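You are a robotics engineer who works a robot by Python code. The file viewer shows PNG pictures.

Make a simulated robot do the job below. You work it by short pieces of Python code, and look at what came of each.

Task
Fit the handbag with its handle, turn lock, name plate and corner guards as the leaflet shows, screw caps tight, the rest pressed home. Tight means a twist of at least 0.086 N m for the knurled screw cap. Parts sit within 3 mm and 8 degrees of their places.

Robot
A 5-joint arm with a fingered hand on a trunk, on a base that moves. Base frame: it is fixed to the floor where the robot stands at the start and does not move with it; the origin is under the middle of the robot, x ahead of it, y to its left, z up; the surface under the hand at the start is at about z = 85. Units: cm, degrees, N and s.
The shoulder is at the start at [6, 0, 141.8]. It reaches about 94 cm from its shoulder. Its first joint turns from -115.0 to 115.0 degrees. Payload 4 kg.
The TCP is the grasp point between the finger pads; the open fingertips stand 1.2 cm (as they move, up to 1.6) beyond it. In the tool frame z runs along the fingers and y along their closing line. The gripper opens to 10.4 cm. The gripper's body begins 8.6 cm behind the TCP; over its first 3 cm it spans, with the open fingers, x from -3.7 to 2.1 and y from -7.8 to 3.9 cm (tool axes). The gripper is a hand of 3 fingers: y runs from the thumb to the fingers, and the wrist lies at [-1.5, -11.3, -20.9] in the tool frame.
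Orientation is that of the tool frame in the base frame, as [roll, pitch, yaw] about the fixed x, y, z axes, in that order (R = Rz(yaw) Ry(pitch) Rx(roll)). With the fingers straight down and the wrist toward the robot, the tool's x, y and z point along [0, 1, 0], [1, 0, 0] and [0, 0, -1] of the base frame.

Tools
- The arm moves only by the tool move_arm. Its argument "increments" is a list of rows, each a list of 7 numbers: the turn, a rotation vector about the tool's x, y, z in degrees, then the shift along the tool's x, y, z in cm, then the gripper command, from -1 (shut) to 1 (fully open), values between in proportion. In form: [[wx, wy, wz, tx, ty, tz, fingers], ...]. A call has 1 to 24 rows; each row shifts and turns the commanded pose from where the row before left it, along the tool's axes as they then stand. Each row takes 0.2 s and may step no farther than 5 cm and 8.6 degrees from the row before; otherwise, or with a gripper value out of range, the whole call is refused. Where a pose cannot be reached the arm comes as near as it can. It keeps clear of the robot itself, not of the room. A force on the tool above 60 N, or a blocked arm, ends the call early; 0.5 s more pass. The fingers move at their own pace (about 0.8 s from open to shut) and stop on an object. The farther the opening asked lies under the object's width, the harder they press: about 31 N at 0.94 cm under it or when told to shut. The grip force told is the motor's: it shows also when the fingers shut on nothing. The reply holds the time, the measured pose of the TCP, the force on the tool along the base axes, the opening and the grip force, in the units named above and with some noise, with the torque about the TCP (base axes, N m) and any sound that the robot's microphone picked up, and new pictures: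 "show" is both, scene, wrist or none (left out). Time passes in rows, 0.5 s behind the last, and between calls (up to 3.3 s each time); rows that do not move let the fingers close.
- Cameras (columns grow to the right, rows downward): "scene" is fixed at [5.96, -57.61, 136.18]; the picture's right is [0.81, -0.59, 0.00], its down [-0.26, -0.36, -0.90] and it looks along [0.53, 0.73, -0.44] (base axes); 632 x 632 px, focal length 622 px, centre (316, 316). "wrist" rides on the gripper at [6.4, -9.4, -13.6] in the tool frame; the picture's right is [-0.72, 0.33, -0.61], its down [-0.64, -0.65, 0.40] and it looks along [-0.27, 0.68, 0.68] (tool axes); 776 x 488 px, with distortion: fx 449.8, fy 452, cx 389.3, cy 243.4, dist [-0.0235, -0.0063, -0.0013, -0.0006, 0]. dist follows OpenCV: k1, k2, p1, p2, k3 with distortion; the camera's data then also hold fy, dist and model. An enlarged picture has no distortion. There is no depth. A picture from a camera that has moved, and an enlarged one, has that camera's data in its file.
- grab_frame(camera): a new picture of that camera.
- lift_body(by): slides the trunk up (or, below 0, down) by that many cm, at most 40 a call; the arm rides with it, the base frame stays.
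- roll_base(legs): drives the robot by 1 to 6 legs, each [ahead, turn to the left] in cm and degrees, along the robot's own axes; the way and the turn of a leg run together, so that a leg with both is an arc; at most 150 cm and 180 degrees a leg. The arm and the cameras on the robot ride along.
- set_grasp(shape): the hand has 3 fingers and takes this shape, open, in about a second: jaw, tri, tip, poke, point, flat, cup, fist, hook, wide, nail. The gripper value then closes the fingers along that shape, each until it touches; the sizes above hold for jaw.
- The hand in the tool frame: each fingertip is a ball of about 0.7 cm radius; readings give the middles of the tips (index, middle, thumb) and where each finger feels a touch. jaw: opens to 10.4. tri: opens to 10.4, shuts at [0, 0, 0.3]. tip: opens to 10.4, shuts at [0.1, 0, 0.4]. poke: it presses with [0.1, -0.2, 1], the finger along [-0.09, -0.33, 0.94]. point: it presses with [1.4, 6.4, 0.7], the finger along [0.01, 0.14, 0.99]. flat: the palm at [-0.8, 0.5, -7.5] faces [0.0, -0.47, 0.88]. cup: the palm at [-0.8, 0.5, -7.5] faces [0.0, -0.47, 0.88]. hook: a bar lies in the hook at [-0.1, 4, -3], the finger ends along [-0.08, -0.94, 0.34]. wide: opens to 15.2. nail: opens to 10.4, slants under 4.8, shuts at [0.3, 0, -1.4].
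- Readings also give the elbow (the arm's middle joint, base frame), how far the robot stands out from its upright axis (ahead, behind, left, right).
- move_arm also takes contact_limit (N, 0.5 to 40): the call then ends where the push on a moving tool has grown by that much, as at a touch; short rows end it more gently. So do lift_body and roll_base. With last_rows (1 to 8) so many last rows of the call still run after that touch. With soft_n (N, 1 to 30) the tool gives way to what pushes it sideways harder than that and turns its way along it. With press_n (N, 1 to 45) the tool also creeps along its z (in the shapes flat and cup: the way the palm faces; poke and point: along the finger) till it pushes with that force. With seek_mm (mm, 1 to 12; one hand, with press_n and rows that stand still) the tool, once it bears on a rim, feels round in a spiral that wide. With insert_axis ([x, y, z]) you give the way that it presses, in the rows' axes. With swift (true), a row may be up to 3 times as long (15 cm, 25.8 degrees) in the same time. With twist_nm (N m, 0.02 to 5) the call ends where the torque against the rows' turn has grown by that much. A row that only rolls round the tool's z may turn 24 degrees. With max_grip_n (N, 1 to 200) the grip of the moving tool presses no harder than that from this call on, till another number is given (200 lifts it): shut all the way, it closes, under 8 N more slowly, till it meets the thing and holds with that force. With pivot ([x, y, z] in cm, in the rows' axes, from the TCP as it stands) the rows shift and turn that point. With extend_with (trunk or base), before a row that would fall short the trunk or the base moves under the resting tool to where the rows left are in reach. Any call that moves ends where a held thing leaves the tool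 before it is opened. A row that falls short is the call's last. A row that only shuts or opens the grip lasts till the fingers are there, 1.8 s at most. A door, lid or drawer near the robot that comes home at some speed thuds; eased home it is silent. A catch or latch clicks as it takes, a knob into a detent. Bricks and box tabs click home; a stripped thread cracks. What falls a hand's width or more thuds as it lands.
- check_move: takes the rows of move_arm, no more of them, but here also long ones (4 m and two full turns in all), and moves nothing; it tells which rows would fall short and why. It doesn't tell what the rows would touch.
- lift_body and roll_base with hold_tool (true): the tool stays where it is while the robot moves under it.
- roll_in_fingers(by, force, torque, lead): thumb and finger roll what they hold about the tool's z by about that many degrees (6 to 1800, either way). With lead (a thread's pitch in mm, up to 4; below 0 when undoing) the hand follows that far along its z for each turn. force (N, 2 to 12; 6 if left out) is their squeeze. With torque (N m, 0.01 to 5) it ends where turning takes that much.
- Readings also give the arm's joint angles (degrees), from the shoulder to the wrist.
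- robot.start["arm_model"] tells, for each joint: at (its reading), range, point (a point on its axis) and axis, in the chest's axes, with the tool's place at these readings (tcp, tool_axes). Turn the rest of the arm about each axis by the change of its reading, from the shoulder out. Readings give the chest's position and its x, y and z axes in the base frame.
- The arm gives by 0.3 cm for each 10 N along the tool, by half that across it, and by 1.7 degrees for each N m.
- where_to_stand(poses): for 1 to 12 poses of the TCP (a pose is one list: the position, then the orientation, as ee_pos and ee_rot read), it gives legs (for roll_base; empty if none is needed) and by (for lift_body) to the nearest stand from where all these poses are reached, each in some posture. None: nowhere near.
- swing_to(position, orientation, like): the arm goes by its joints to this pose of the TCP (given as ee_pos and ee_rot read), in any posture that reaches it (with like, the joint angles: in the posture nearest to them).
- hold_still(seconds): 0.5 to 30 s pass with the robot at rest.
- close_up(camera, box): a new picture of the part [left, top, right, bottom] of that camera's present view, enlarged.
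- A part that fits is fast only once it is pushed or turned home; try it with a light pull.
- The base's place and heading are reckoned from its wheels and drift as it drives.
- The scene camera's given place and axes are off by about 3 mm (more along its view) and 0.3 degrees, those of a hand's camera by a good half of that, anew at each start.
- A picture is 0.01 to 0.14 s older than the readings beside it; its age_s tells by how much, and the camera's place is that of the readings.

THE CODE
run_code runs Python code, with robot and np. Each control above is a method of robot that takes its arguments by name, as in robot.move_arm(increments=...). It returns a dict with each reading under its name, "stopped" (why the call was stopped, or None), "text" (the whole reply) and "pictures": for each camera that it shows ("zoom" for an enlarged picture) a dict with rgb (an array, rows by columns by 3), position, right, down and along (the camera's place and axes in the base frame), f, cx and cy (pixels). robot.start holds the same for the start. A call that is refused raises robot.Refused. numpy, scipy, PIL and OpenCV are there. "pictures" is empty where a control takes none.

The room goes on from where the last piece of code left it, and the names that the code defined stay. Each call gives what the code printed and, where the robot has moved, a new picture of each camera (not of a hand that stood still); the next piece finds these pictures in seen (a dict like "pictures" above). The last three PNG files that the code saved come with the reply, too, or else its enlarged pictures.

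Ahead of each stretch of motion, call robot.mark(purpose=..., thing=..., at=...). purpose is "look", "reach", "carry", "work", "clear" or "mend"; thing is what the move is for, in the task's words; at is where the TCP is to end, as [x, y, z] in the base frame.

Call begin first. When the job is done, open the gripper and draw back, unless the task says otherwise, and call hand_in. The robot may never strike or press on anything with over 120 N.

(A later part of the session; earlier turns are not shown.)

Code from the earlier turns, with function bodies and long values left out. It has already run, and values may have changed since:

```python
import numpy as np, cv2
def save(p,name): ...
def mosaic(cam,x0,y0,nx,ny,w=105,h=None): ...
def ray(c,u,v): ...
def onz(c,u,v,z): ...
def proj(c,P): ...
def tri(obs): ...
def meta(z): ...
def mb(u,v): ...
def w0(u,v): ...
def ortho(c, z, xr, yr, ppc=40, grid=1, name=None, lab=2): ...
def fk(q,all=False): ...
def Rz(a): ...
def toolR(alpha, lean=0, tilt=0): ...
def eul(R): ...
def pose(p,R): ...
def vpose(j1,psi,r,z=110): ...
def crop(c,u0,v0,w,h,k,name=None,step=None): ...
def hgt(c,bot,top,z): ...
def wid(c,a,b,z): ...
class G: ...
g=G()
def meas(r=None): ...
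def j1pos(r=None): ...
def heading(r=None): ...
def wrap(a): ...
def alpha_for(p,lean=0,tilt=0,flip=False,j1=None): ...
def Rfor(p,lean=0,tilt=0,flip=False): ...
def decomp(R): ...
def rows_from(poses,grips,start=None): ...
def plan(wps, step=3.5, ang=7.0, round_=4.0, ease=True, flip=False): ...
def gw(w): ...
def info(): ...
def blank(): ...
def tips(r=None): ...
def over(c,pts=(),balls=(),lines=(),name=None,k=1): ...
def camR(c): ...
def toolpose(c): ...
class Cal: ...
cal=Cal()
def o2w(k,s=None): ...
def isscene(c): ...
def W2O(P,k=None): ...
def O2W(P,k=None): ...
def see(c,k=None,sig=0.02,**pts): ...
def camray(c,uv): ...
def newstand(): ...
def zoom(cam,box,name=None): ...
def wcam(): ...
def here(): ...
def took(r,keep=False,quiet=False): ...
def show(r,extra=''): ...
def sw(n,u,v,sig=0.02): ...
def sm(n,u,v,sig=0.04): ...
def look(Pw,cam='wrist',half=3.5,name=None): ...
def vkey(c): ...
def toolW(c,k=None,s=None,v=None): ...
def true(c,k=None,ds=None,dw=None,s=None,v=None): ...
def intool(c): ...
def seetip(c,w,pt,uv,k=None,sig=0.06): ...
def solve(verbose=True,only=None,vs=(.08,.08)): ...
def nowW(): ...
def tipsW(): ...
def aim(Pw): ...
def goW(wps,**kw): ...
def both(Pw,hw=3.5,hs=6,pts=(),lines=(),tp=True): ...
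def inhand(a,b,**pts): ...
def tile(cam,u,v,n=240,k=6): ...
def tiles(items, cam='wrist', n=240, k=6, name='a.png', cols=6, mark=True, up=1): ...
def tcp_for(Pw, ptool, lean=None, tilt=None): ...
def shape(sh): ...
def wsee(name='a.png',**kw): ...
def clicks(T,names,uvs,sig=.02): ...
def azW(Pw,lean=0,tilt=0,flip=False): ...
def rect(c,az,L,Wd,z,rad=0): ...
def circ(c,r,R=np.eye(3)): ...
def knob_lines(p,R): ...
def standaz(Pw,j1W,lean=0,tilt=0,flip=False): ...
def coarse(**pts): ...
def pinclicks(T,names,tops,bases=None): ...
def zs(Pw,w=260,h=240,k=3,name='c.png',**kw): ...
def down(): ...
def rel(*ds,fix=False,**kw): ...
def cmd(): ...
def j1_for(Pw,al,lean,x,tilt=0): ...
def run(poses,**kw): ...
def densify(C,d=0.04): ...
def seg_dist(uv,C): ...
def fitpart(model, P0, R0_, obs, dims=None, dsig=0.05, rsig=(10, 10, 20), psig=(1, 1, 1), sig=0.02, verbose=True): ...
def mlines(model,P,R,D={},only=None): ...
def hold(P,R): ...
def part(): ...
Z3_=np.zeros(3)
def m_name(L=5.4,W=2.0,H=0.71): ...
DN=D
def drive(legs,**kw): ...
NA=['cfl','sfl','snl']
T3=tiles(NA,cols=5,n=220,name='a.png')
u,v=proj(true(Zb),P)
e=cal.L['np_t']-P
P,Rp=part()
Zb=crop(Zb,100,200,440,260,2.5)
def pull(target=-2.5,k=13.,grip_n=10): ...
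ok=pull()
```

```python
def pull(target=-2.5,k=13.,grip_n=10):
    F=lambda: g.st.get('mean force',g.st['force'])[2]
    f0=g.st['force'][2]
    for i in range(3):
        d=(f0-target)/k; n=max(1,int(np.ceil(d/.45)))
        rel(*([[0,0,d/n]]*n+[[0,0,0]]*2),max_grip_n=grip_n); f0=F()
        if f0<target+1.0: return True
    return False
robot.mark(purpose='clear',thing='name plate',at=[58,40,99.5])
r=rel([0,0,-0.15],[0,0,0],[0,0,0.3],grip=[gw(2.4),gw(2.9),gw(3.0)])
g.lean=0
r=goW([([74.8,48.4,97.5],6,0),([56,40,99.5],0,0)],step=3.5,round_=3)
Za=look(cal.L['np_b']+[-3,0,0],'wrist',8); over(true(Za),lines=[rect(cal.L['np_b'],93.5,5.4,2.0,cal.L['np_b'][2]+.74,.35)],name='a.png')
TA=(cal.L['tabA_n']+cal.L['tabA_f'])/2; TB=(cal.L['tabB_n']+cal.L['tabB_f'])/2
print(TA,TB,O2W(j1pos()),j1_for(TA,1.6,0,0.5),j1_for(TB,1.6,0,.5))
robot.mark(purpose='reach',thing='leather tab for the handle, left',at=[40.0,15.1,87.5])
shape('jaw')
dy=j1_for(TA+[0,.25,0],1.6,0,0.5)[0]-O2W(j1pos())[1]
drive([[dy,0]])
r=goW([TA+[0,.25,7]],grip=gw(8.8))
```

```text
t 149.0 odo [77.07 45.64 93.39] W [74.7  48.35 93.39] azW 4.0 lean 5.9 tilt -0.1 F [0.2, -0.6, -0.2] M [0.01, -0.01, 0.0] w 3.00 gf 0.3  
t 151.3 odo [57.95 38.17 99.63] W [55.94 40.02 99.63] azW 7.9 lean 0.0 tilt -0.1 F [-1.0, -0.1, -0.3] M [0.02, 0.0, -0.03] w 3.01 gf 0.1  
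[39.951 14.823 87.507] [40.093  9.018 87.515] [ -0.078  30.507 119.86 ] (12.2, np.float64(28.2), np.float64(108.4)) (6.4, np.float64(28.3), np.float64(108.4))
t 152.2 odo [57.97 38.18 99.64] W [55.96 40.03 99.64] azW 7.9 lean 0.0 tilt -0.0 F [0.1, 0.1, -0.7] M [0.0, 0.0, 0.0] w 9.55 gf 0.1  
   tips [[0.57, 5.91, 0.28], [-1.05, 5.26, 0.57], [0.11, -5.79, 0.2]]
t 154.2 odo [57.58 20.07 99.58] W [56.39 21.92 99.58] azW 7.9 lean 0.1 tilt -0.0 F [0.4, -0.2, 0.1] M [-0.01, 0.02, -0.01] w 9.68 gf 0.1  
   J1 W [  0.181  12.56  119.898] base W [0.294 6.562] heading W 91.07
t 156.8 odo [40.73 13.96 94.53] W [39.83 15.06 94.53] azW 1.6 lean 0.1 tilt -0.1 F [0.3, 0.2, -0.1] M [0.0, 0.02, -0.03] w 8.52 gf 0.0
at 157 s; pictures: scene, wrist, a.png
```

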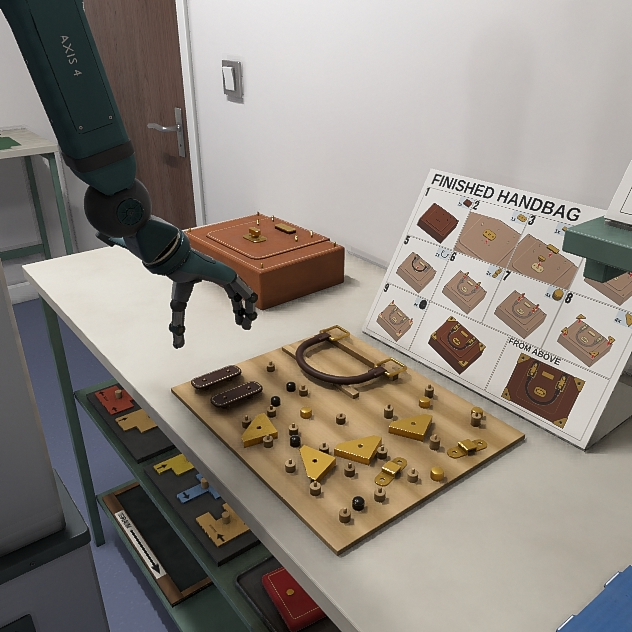

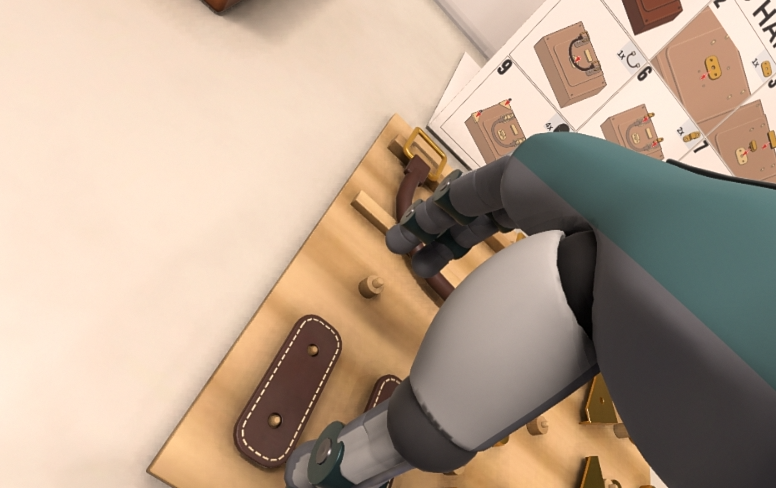

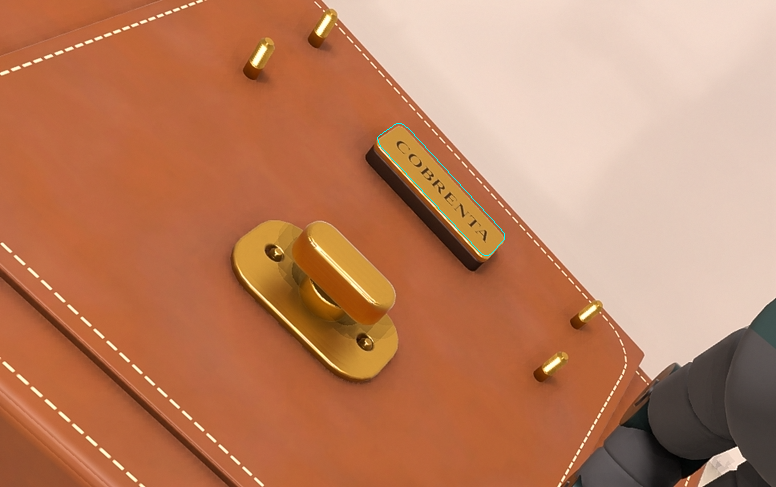

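```python
coarse(tabA_n=(276,418),tabA_f=(315,349),lp_c=(380,281),board_fl=(396,114),rail_b2=(351,204))
NA=['tabA_n','tabA_f','lp_c','board_fl','rail_b2']; T3=tiles(NA,cols=5,n=220,name='a.png')
def m_tab(L=7.8,W=3.1,H=.42,r=1.15,s=2.0): return dict(top=rect(Z3_,0,L-.06,W-.06,H-.03,r),bot=rect(Z3_,0,L-.06,W-.06,0.03,r),hn=np.array([-s,0,H]),hf=np.array([s,0,H]),cn=circ([-s,0,H],.36),cf=circ([s,0,H],.36))
P=np.r_[TA[:2],86.85]; Za=look(TA,'wrist',4.3); over(true(Za),lines=mlines(m_tab,P,Rz(1.6)),name='b.png')
Zb=look(TA,'scene',5); Zb=crop(Zb,0,170,632,330,2); over(true(Zb),lines=mlines(m_tab,P,Rz(1.6)),name='c.png')
```

```text
rms cm 0.067 worst [(('board_fl', 7, 'W'), [0.09, -0.08]), (('rail_b2', 7, 'W'), [-0.03, 0.04]), (('tabA_n', 7, 'W'), [0.0, 0.05])]
stand 7 [-0.228 -0.498  2.69 ] view [ 0.002  0.001  0.019  0.001 -0.012 -0.   ]
at 157 s; pictures: a.png, b.png, c.png
```

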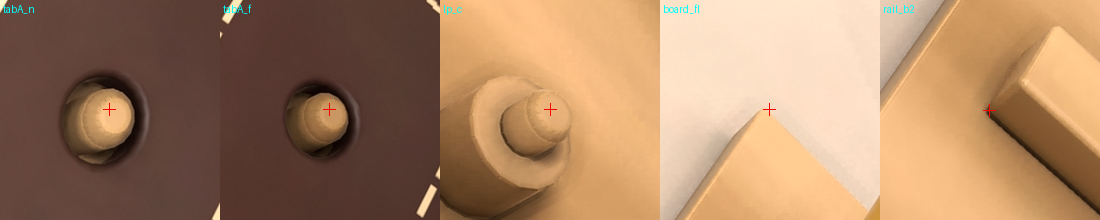

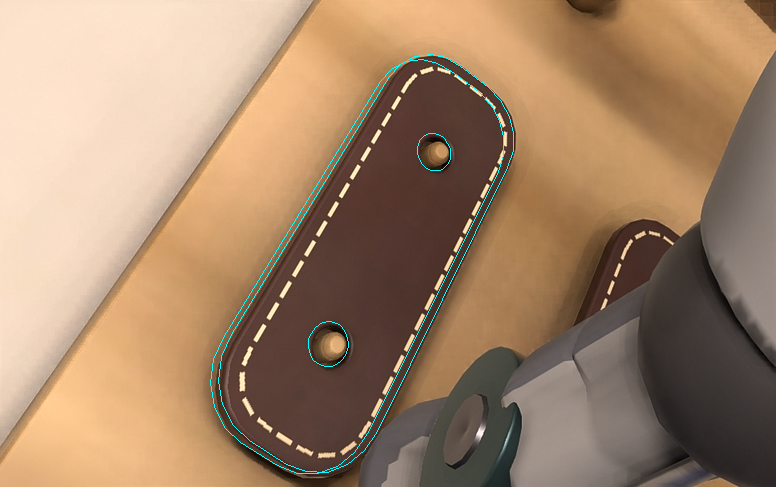

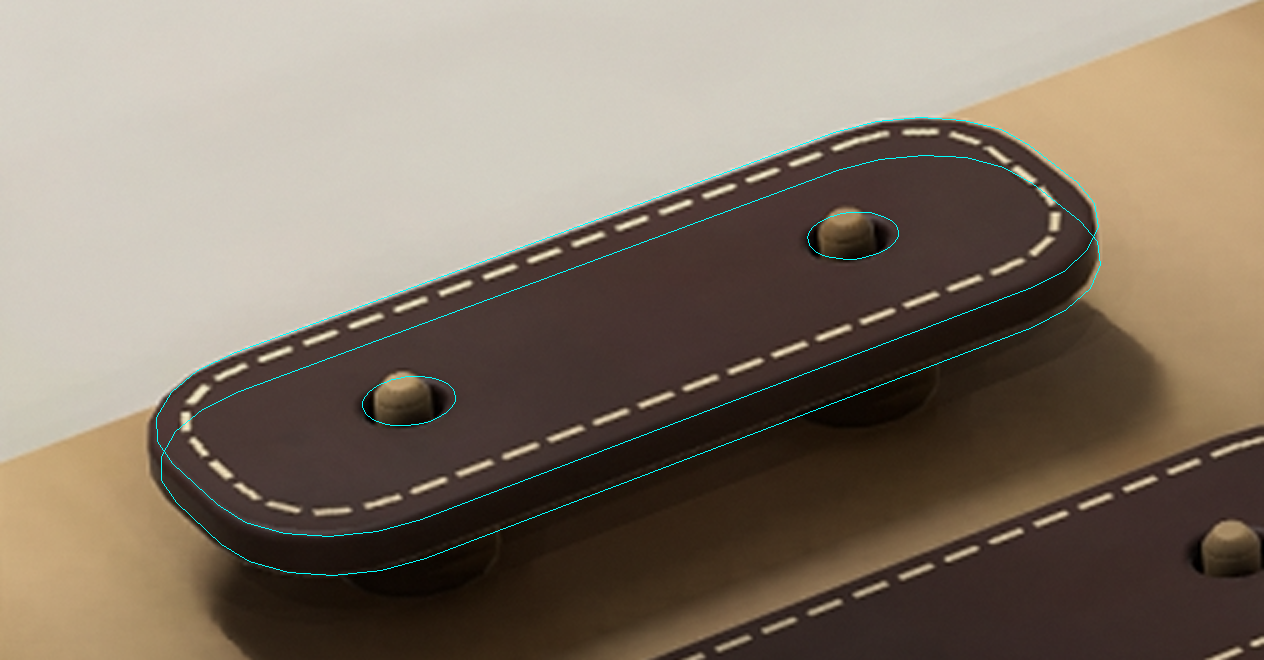

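```python
clicks(T3,NA,[(114,117),(331,115),(554,115),(761,110),(990,118)]); solve()
TA=(cal.L['tabA_n']+cal.L['tabA_f'])/2; print(TA,g.st['fingertips'])
DT=dict(L=7.9,W=3.0,H=.39)
g.tilt=-0.6
tg=np.r_[TA[0]+0.02,TA[1]+.25,87.33]
r=goW([tg+[0,0,2],tg+[0,0,1.2]],step=2,round_=1)
r=goW([tg],step=.5,contact_limit=3)
Za,Zb=both(TA,hw=4.2,hs=7,pts=[cal.L['tabA_n'],cal.L['tabA_f']]); print(tipsW())
```

```text
rms cm 0.037 worst [(('tip', 1, 'W'), [-0.13, 0.11]), (('rail_b', 0, 'S'), [-0.09, 0.05]), (('tip', 1, 'S'), [0.2, -0.05])]
scene [-0.082  0.058  0.142 -0.021  0.259  0.034] 
wrist [-0.049  0.145  0.112  0.288  0.21  -0.036] +- [0.043 0.041 0.056 0.08  0.078 0.119]
stand 7 [-0.259 -0.126  2.29 ] view [ 0.002  0.004  0.033  0.017 -0.034 -0.003]
[39.992 14.852 87.469] [[0.67, 5.17, 0.39], [-1.12, 5.08, 0.4], [-0.07, -5.19, 0.31]]
t 158.3 odo [40.55 13.73 88.51] W [40.   15.18 88.51] azW 0.9 lean -0.0 tilt -0.7 F [-0.3, -0.4, -0.9] M [-0.01, -0.03, 0.03] w 8.52 gf 0.2  
t 159.7 odo [40.54 13.75 87.37] W [39.99 15.2  87.37] azW 1.1 lean -0.1 tilt -0.6 F [0.9, -0.1, 0.0] M [0.03, 0.02, -0.03] w 8.52 gf 0.1  
[[45.154 15.969 87.038]
 [45.098 14.177 87.031]
 [34.809 15.036 87.003]]
at 160 s; pictures: scene, wrist, a.png, b.png
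```

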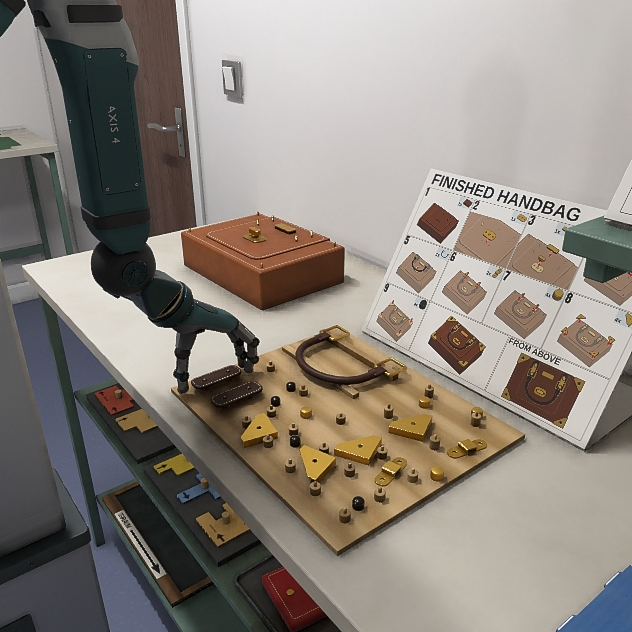

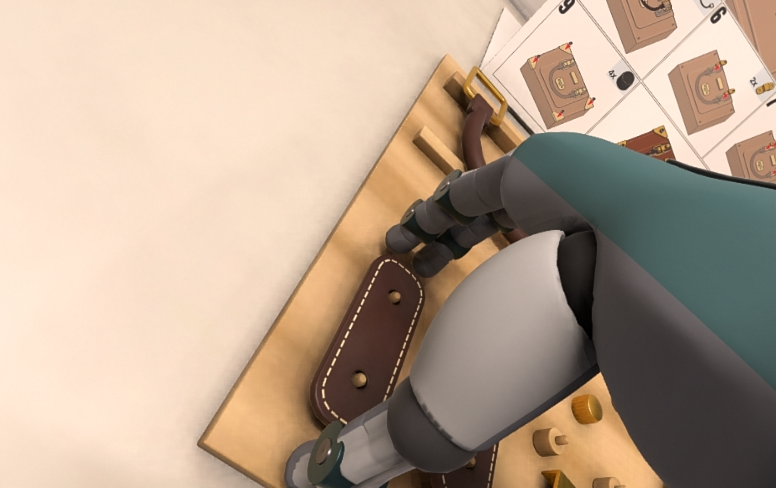

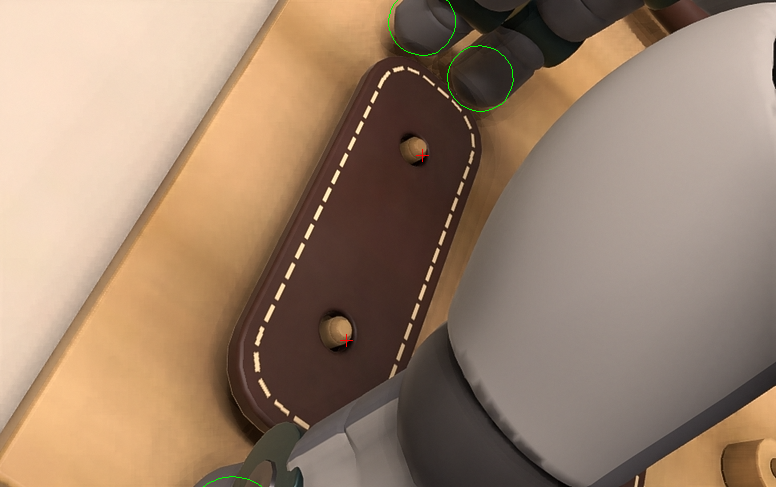

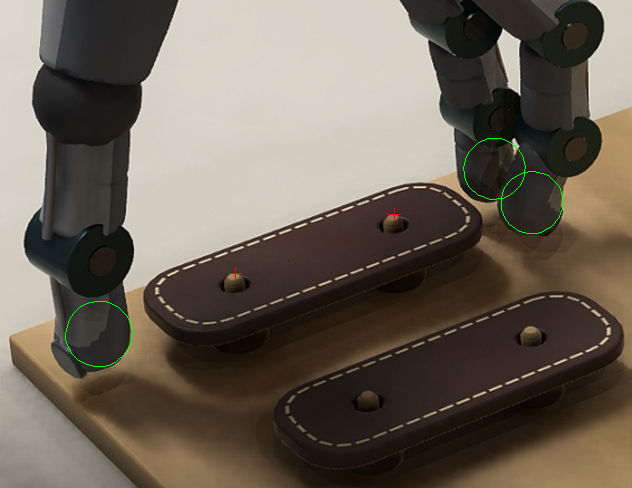

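```python
r=rel([0.14,0,0],[0,0,0],[0,0,0],[0,0,0],grip=[g.grip]+[gw(6.9)]*3,max_grip_n=6); print(g.st['fingertips'])
Za,Zb=both(TA,hw=4.2,hs=7,tp=False)
```

```text
t 160.9 odo [40.58 13.8  87.41] W [40.03 15.25 87.41] azW 1.0 lean 0.1 tilt -0.7 F [-0.9, -0.2, 0.7] M [-0.01, 0.01, 0.02] w 7.40 gf 5.8  
    mean force: [-0.4, 0.05, 0.33]
    touch: [[0.5, 4.0, 0.42], [-0.98, 4.05, 0.33], [0.06, -3.79, 0.36]]
[[0.67, 4.41, 0.45], [-1.11, 4.61, 0.4], [0.04, -4.25, 0.33]]
at 161 s; pictures: scene, wrist, a.png, b.png
```

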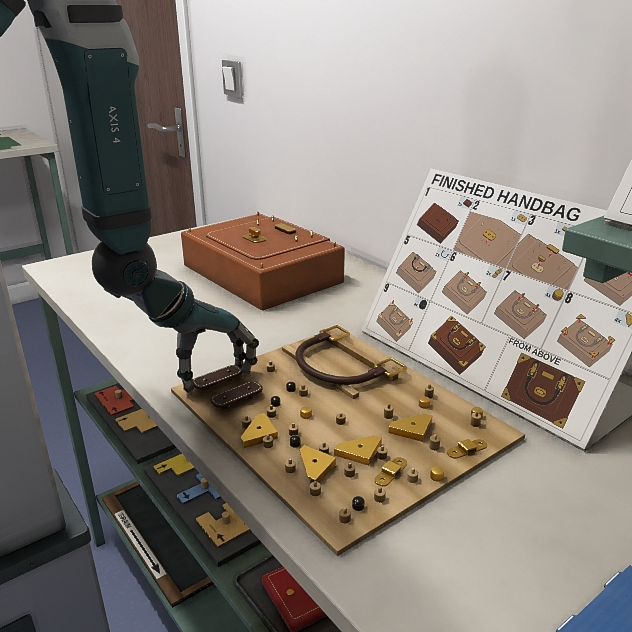

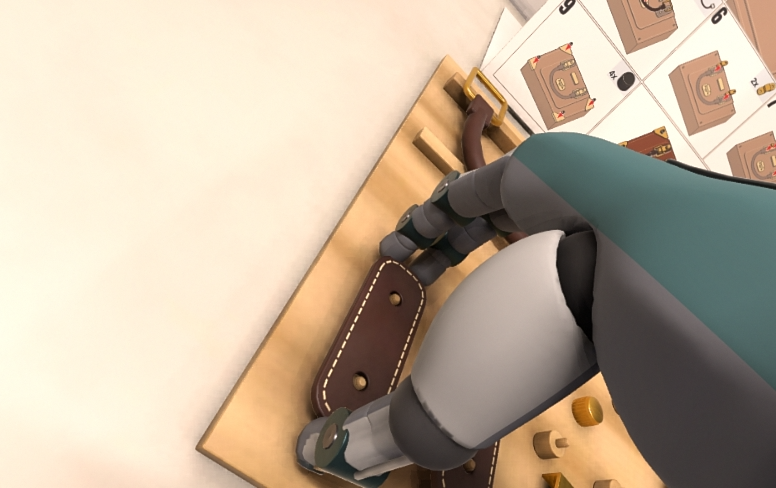

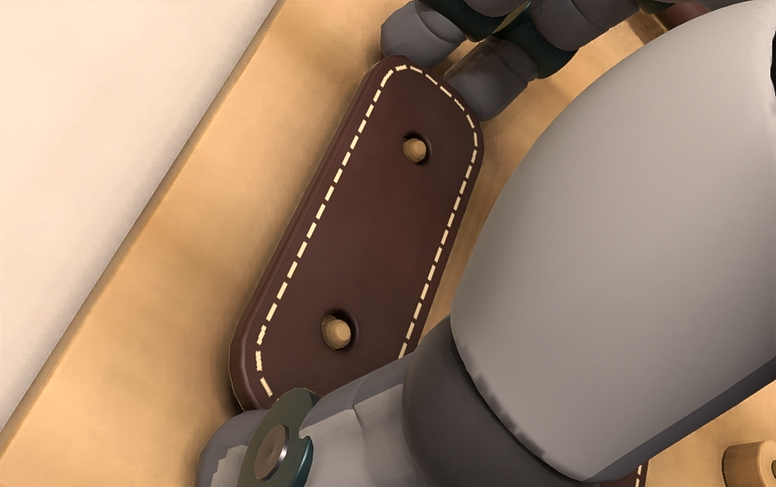

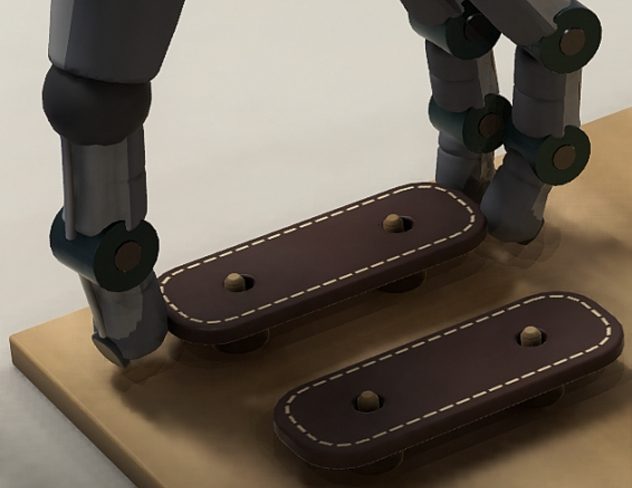

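```python
SL=(cal.L['snl_t']+cal.L['sfl_t'])/2; SR=(cal.L['snr_t']+cal.L['sfr_t'])/2
robot.mark(purpose='carry',thing='leather tab for the handle, left',at=[float(SL[0]),float(SL[1])+.4,94.7])
def lift(h=11,**kw):
    ds=np.array([.3,.6,1.2,2,3,2.5,1.2,.5]); return rel(*[[0,0,d] for d in ds*h/ds.sum()],**kw)
r=lift(11,max_grip_n=7)
j=O2W(j1pos()); dy=j1_for(SL+[0,.4,0],2.9,0,-0.6)[0]-j[1]; print(dy)
drive([[dy,0]])
r=goW([[SL[0]-2.5,SL[1]-1.5,98.3]],step=3.5)
```

```text
t 163.1 odo [40.71 13.67 98.39] W [40.17 15.13 98.39] azW 1.0 lean -0.1 tilt -0.7 F [0.2, -0.6, 0.1] M [0.01, -0.01, 0.0] w 7.25 gf 7.4  
    touch: [[0.46, 4.0, 0.36], [-0.94, 4.01, 0.46], [0.02, -3.82, 0.18]]
37.60692898756339
t 165.9 odo [41.58 51.08 98.26] W [39.54 52.54 98.26] azW 1.1 lean -0.2 tilt -0.6 F [-0.2, 0.8, 0.9] M [0.02, 0.01, 0.02] w 7.19 gf 6.5  
    touch: [[0.49, 4.01, 0.49], [-0.98, 4.03, 0.39], [0.05, -3.86, 0.23]]
   J1 W [  0.01   50.433 119.822] base W [ 0.1   44.434] heading W 90.86
t 168.8 odo [73.7  51.32 98.24] W [71.62 54.07 98.24] azW 1.6 lean 0.0 tilt -0.6 F [0.3, 0.4, 0.1] M [0.02, -0.02, 0.02] w 7.15 gf 6.7  
    touch: [[0.46, 4.08, 0.35], [-1.0, 3.97, 0.46], [-0.03, -3.83, 0.32]]
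at 169 s; pictures: scene, wrist
```

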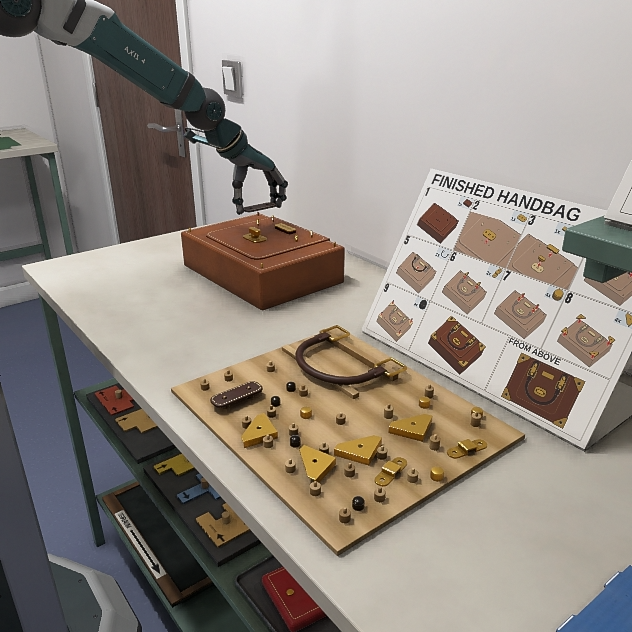

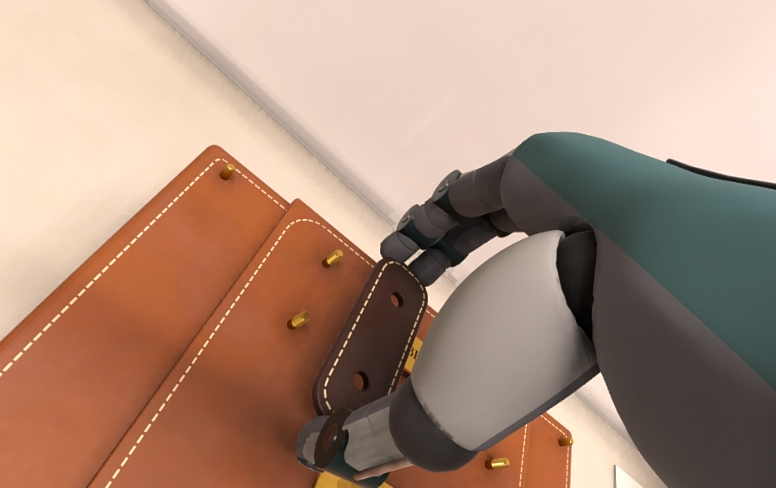

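```python
coarse(cfl_t=(231,167),sfl_t=(339,254),snl_t=(305,316),snr_t=(507,461),cfr_t=(570,440))
NA=['cfl','sfl','snl','snr','cfr']; T3=tiles(NA+[(397,299),(361,380)],cols=7,n=220,name='a.png')
p,R=nowW(); Zb=look(p+R@[-.3,0,.2],'scene',5.5); Zb=crop(Zb,16,210,600,220,2.2,'b.png')
```

```text
rms cm 0.093 worst [(('cfr_t', 8, 'W'), [0.15, -0.0]), (('cfl_t', 8, 'W'), [-0.11, -0.05]), (('snr_t', 8, 'W'), [0.05, 0.04])]
stand 8 [-2.156 -0.286  2.078] view [-0.003 -0.001  0.053 -0.013 -0.004  0.001]
at 169 s; pictures: a.png, b.png
```

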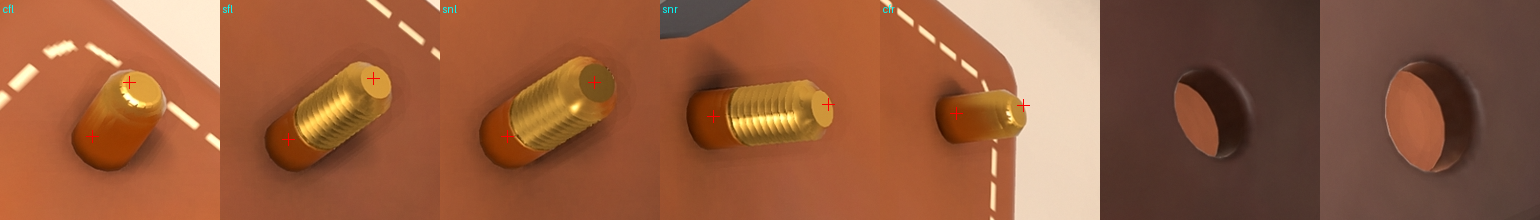

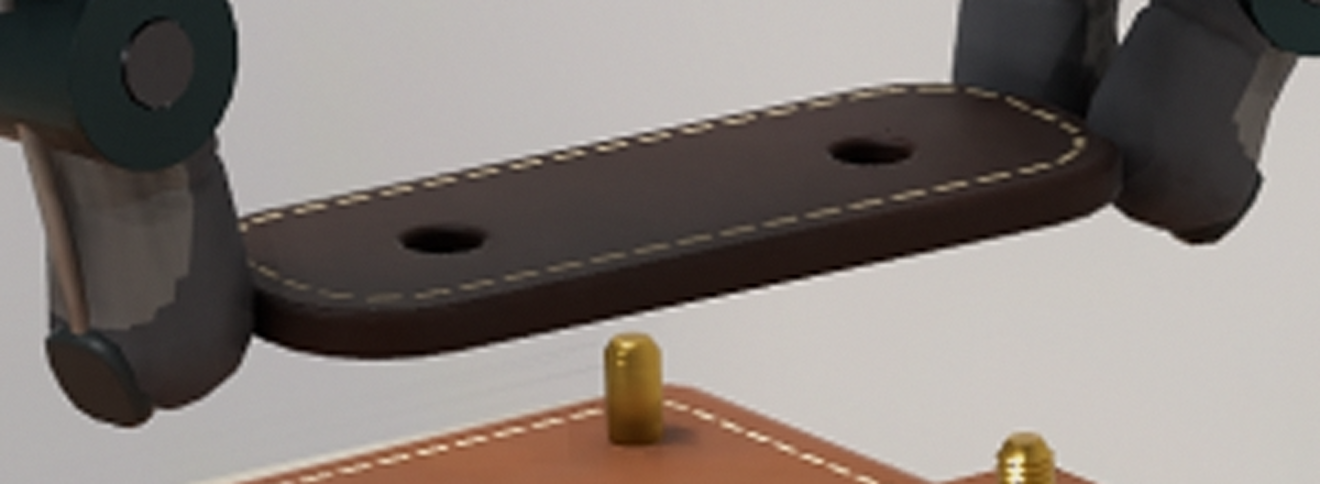

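```python
pinclicks(T3,NA,[(139,87),(376,82),(597,82),(822,108),(1017,116)],[(105,138),(293,143),(511,137),(710,119),(955,118)]); solve()
def twoholes(cf,cn,Zb,wf,wn,sf,sn):
    H=inhand(cf,Zb,f=(wf,sf)); H.update(inhand(cn,Zb,n=(wn,sn))); d=H['f']-H['n']; print('len %.2f yaw in hand %.1f pitch %.1f'%(np.linalg.norm(d),np.degrees(np.arctan2(d[0],d[1])),np.degrees(np.arcsin(d[2]/np.linalg.norm(d))))); return H
H=twoholes(T3[5],T3[6],Zb,(1212,112),(1431,116),(871,150),(444,239))
def holes_err(H,f,n):
    p,R=nowW(); ef=cal.L[f+'_t']-(p+R@H['f']); en=cal.L[n+'_t']-(p+R@H['n']); print('far',ef,'near',en); return (ef+en)/2
SL=(cal.L['snl_t']+cal.L['sfl_t'])/2
tg=tcp_for(SL+[0,0,.39+.3],(H['f']+H['n'])/2); print(tg,azW(tg,0,g.tilt))
r=goW([tg+[0,0,1.0],tg],step=1.4,round_=1.2)
def checkholes(H,f,n,hw=3.0):
    p,R=nowW(); pts=[cal.L[f+'_t'],cal.L[n+'_t'],cal.L[f+'_b'],cal.L[n+'_b'],p+R@H['f'],p+R@H['n']]; c=np.mean(pts,0)
    Za=look(c,'wrist',hw); Zb=look(c,'scene',5.5); Zb=crop(Zb,66,200,500,240,2.2)
    over(true(Za),pts=pts,name='b.png'); over(true(Zb),pts=pts,name='c.png'); holes_err(H,f,n); return Za,Zb
NA=['cfl','snr','cfr']; T3=tiles(NA,cols=5,n=220,name='a.png'); Za,Zb=checkholes(H,'sfl','snl')
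```

```text
rms cm 0.036 worst [(('tip', 1, 'W'), [-0.13, 0.11]), (('tip', 1, 'S'), [0.2, -0.05]), (('rail_b', 0, 'S'), [-0.09, 0.05])]
scene [-0.086  0.063  0.149 -0.024  0.263  0.03 ] 
wrist [-0.046  0.143  0.11   0.291  0.2   -0.034] +- [0.043 0.041 0.055 0.079 0.075 0.118]
stand 8 [-2.14  -0.655  2.418] view [-0.002 -0.003  0.076 -0.028 -0.011  0.004]
f W [73.293 53.429 98.326] tool [-0.319  2.075  0.011] miss [0.015, 0.015]
n W [69.31  53.362 98.325] tool [-0.264 -1.907 -0.028] miss [0.016, 0.016]
len 3.98 yaw in hand -0.8 pitch 0.6
[73.962 55.876 95.549] 3.4173338685117476
t 170.5 odo [76.65 53.44 95.52] W [74.07 55.93 95.52] azW 3.3 lean 0.1 tilt -0.7 F [0.2, 0.3, 0.0] M [-0.03, 0.03, 0.02] w 7.15 gf 6.5  
    touch: [[0.36, 4.03, 0.43], [-1.05, 3.97, 0.43], [0.0, -3.85, 0.34]]
far [-0.109 -0.017 -0.669] near [-0.113 -0.088 -0.659]
at 170 s; pictures: scene, wrist, a.png, b.png, c.png
```

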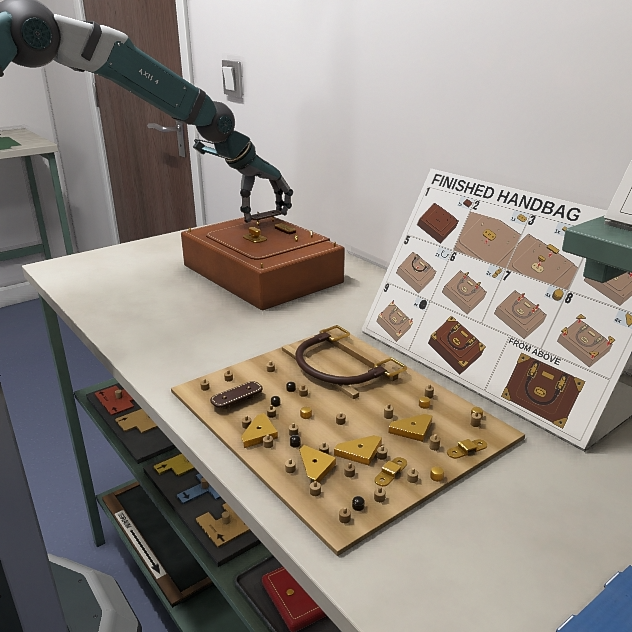

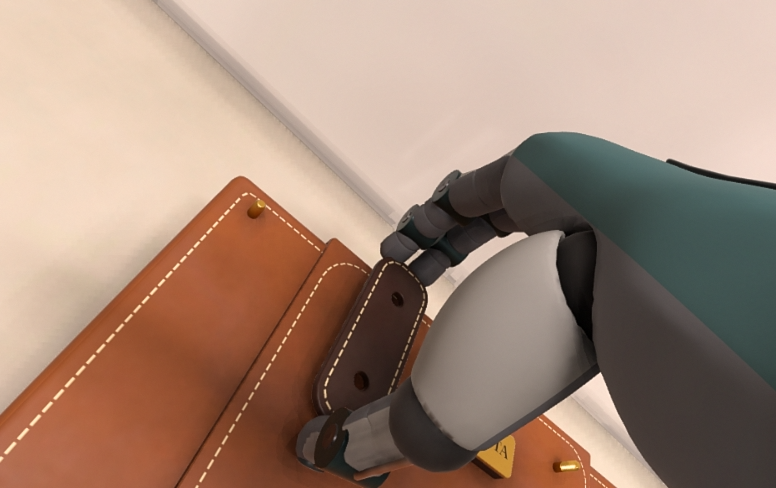

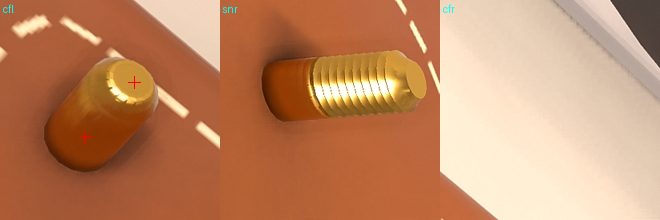

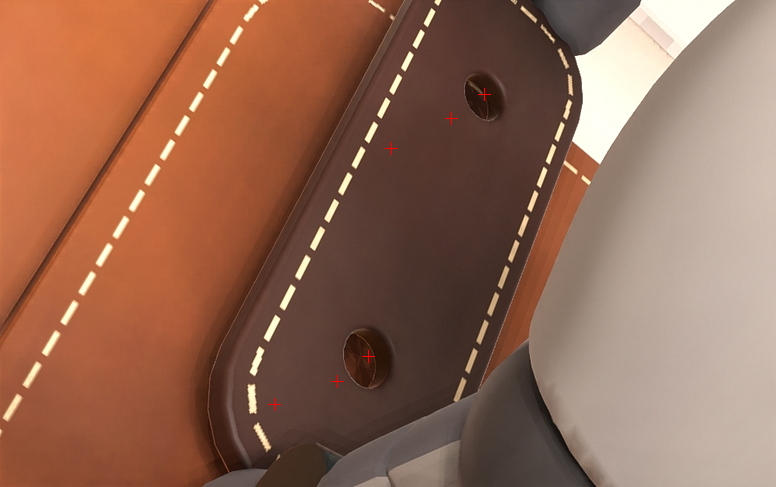

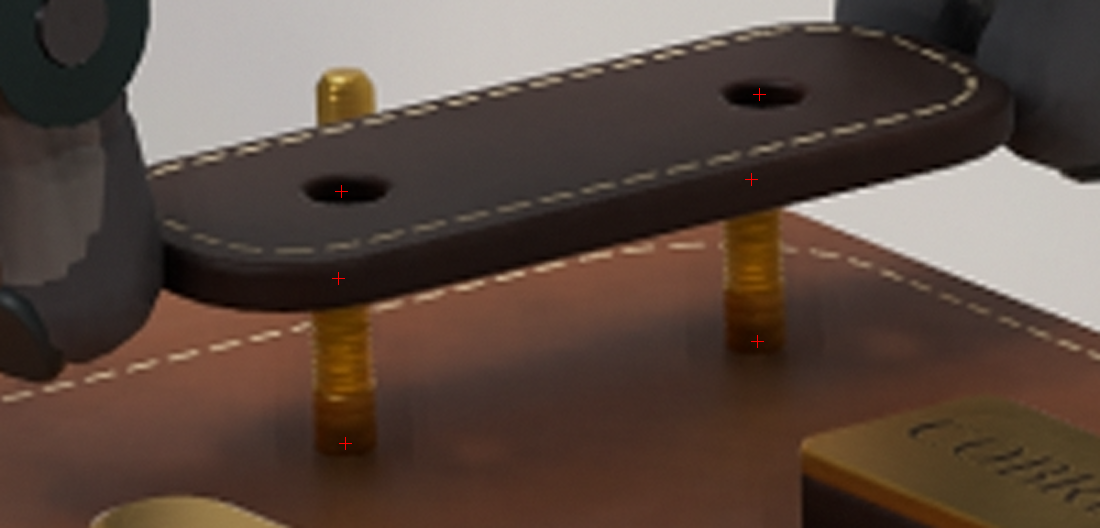

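```python
see(T3[0],cfl_t=(131,78)); see(T3[1],sfr_t=(414,80),sig=.03)
seetip(Zb,g.cam,H['n'],(347,189),sig=.02); seetip(Zb,g.cam,H['f'],(764,93),sig=.02); solve()
e=holes_err(H,'sfl','snl')
def sink(e,depth,step=.15,lim=3):
    n=int(np.ceil(depth/step)); return rel([e[0],e[1],-0.05],*[[0,0,-depth/n]]*n,contact_limit=lim)
r=sink(e,1.25)
Za,Zb=checkholes(H,'sfl','snl')
```

```text
rms cm 0.036 worst [(('tip', 1, 'S'), [0.21, -0.05]), (('tip', 1, 'W'), [-0.12, 0.1]), (('rail_b', 0, 'S'), [-0.09, 0.05])]
scene [-0.096  0.057  0.164 -0.03   0.266  0.028] 
wrist [-0.04   0.135  0.113  0.286  0.193 -0.033] +- [0.041 0.04  0.053 0.078 0.07  0.116]
stand 8 [-2.125 -0.701  2.435] view [ 0.004 -0.023  0.019 -0.021  0.011  0.023]
far [-0.122  0.03  -0.692] near [-0.127 -0.037 -0.683]
t 173.2 odo [76.58 53.4  94.5 ] W [74.02 55.86 94.5 ] azW 3.3 lean 0.1 tilt -0.6 F [0.6, 0.4, 0.3] M [0.01, -0.01, -0.01] w 7.14 gf 7.0 STOP: stopped in row 10: the force on the tool changed by as much as was asked; the commanded pose now lies on the row's line, as far along as the tool got 
    touch: [[0.4, 4.01, 0.37], [-1.0, 3.95, 0.37], [-0.08, -3.89, 0.36]]
    stopped in row 10: the force on the tool changed by as much as was asked; the commanded pose now lies on the row's line, as far along as the tool got
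far [-0.05   0.053  0.348] near [-0.054 -0.018  0.353]
at 173 s; pictures: scene, wrist, b.png, c.png
```

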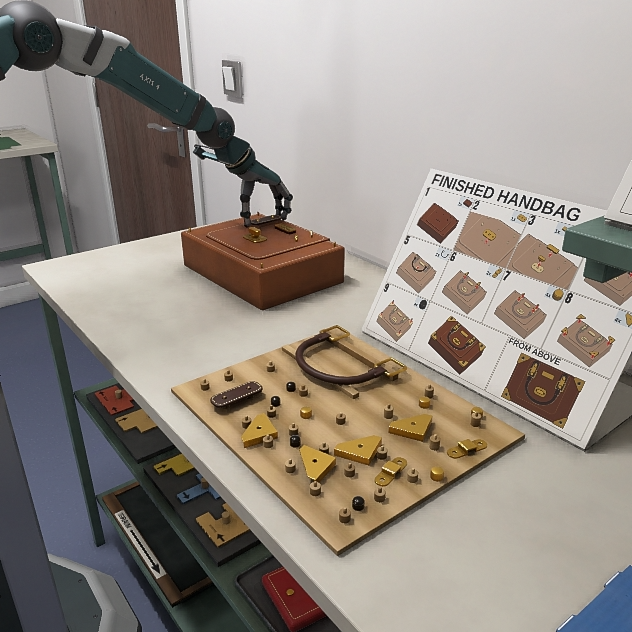

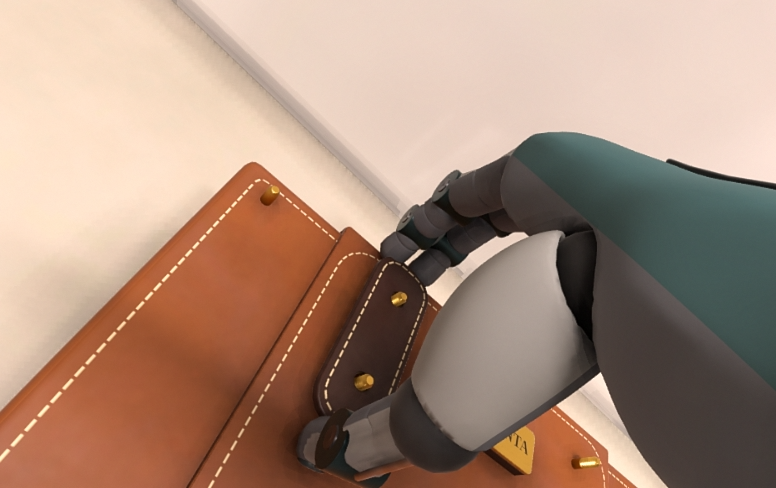

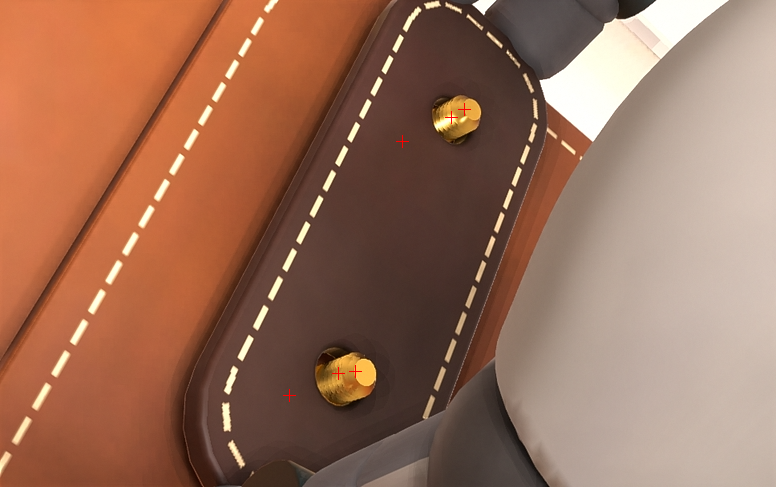

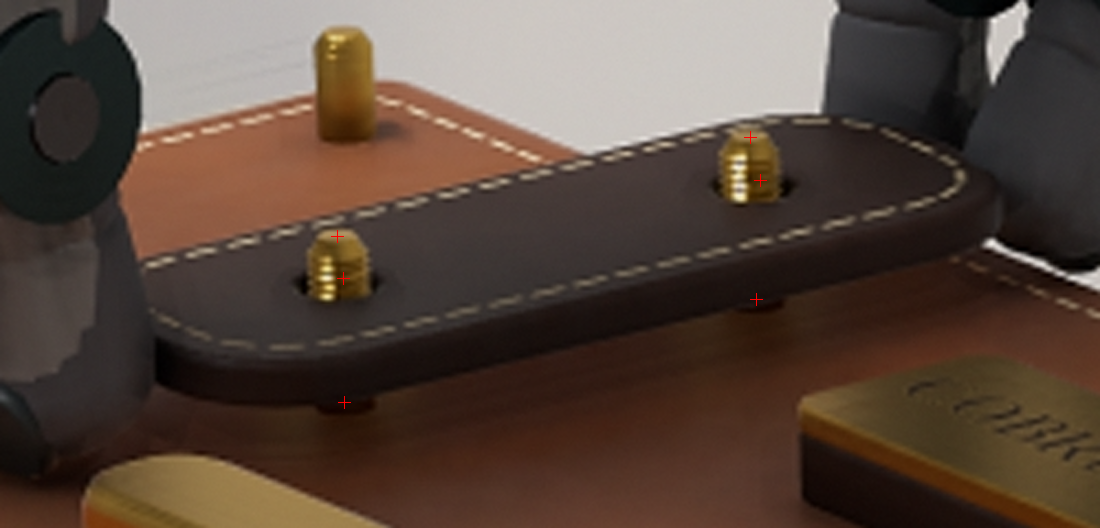

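```python
robot.mark(purpose='clear',thing='leather tab for the handle, left',at=[50,52,99.5])
r=rel([0,0,0.02],[0,0,0],[0,0,0.2],grip=[gw(8.1),gw(8.8),gw(8.8)])
r=goW([[74,55.9,99],[44,53,99]],step=3.5,round_=4)
Zb=look(SL+[0,0,-1],'scene',5.5); Zb=crop(Zb,66,200,500,240,2.2); B=(cal.L['snl_b']+cal.L['sfl_b'])/2; over(true(Zb),lines=mlines(m_tab,B,Rz(3.5),DT,['top']),name='c.png')
```

```text
t 175.0 odo [76.54 53.5  94.7 ] W [73.97 55.97 94.7 ] azW 3.3 lean 0.0 tilt -0.6 F [-0.1, -1.3, 1.1] M [0.03, 0.02, -0.01] w 8.63 gf 0.0  
t 177.8 odo [46.19 51.89 98.88] W [43.71 53.06 98.88] azW 1.9 lean 0.1 tilt -0.8 F [-0.3, 0.6, 0.8] M [0.0, 0.04, 0.01] w 8.63 gf 0.1
at 178 s; pictures: scene, wrist, c.png
```

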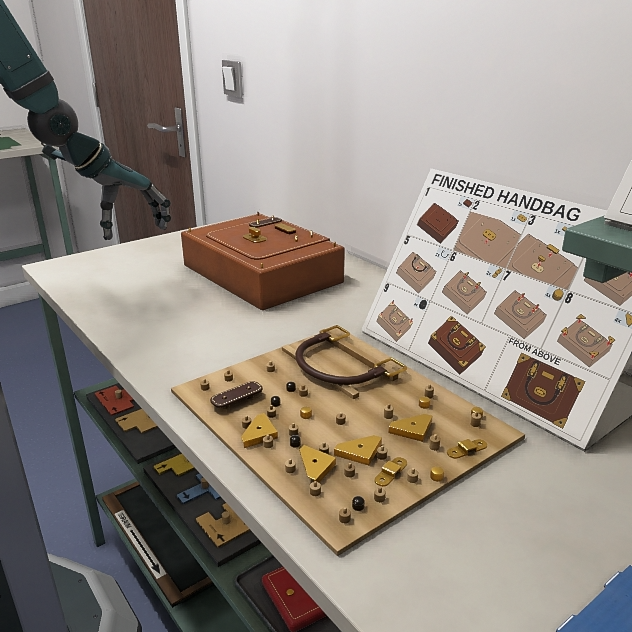

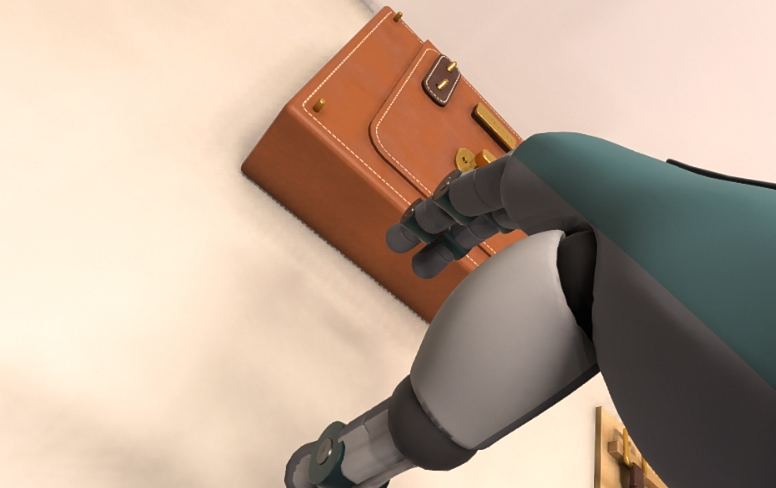

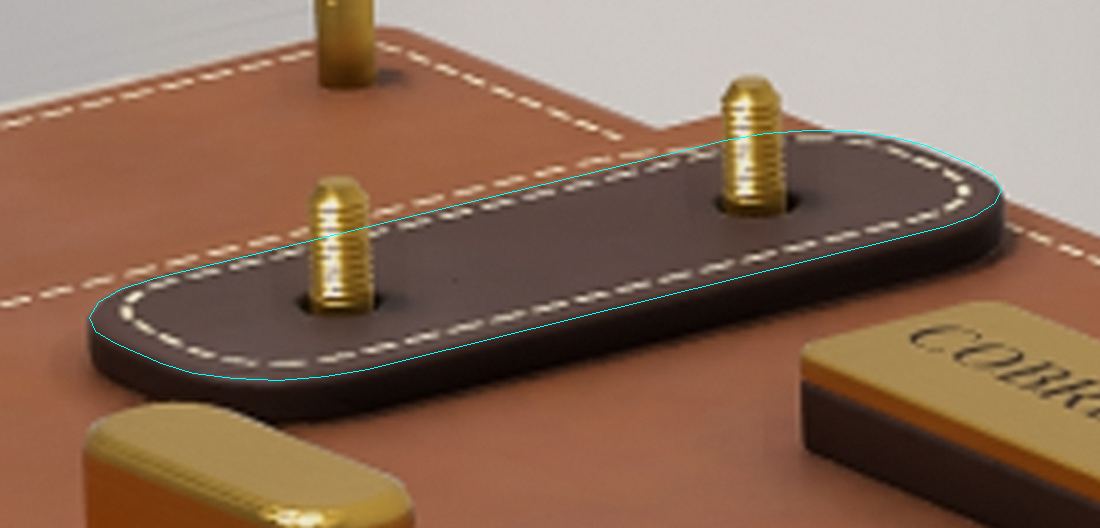

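```python
TB=(cal.L['tabB_n']+cal.L['tabB_f'])/2
robot.mark(purpose='reach',thing='leather tab for the handle, right',at=[40.1,9.3,87.4])
dy=j1_for(TB+[0,.25,0],1.3,0,0.5)[0]-O2W(j1pos())[1]
drive([[dy,0]])
r=goW([TB+[0.6,.25,5.5]],step=2.5)
NA=['tabA_n','tabA_f','tabB_n','tabB_f','lp_c']; T3=tiles(NA,cols=5,n=280,k=3,name='a.png')
```

```text
t 180.5 odo [44.88  8.58 98.87] W [44.24  9.75 98.87] azW 2.2 lean 0.2 tilt -0.7 F [0.0, -1.0, 1.1] M [0.03, 0.0, 0.0] w 8.63 gf 0.0  
   J1 W [ -0.094   6.292 119.808] base W [0.036 0.293] heading W 91.24
t 181.9 odo [41.27  8.23 92.78] W [40.65  9.24 92.78] azW 2.0 lean -0.1 tilt -0.6 F [0.3, 0.3, -1.4] M [0.01, -0.02, -0.01] w 8.63 gf 0.1
at 182 s; pictures: scene, wrist, a.png
```

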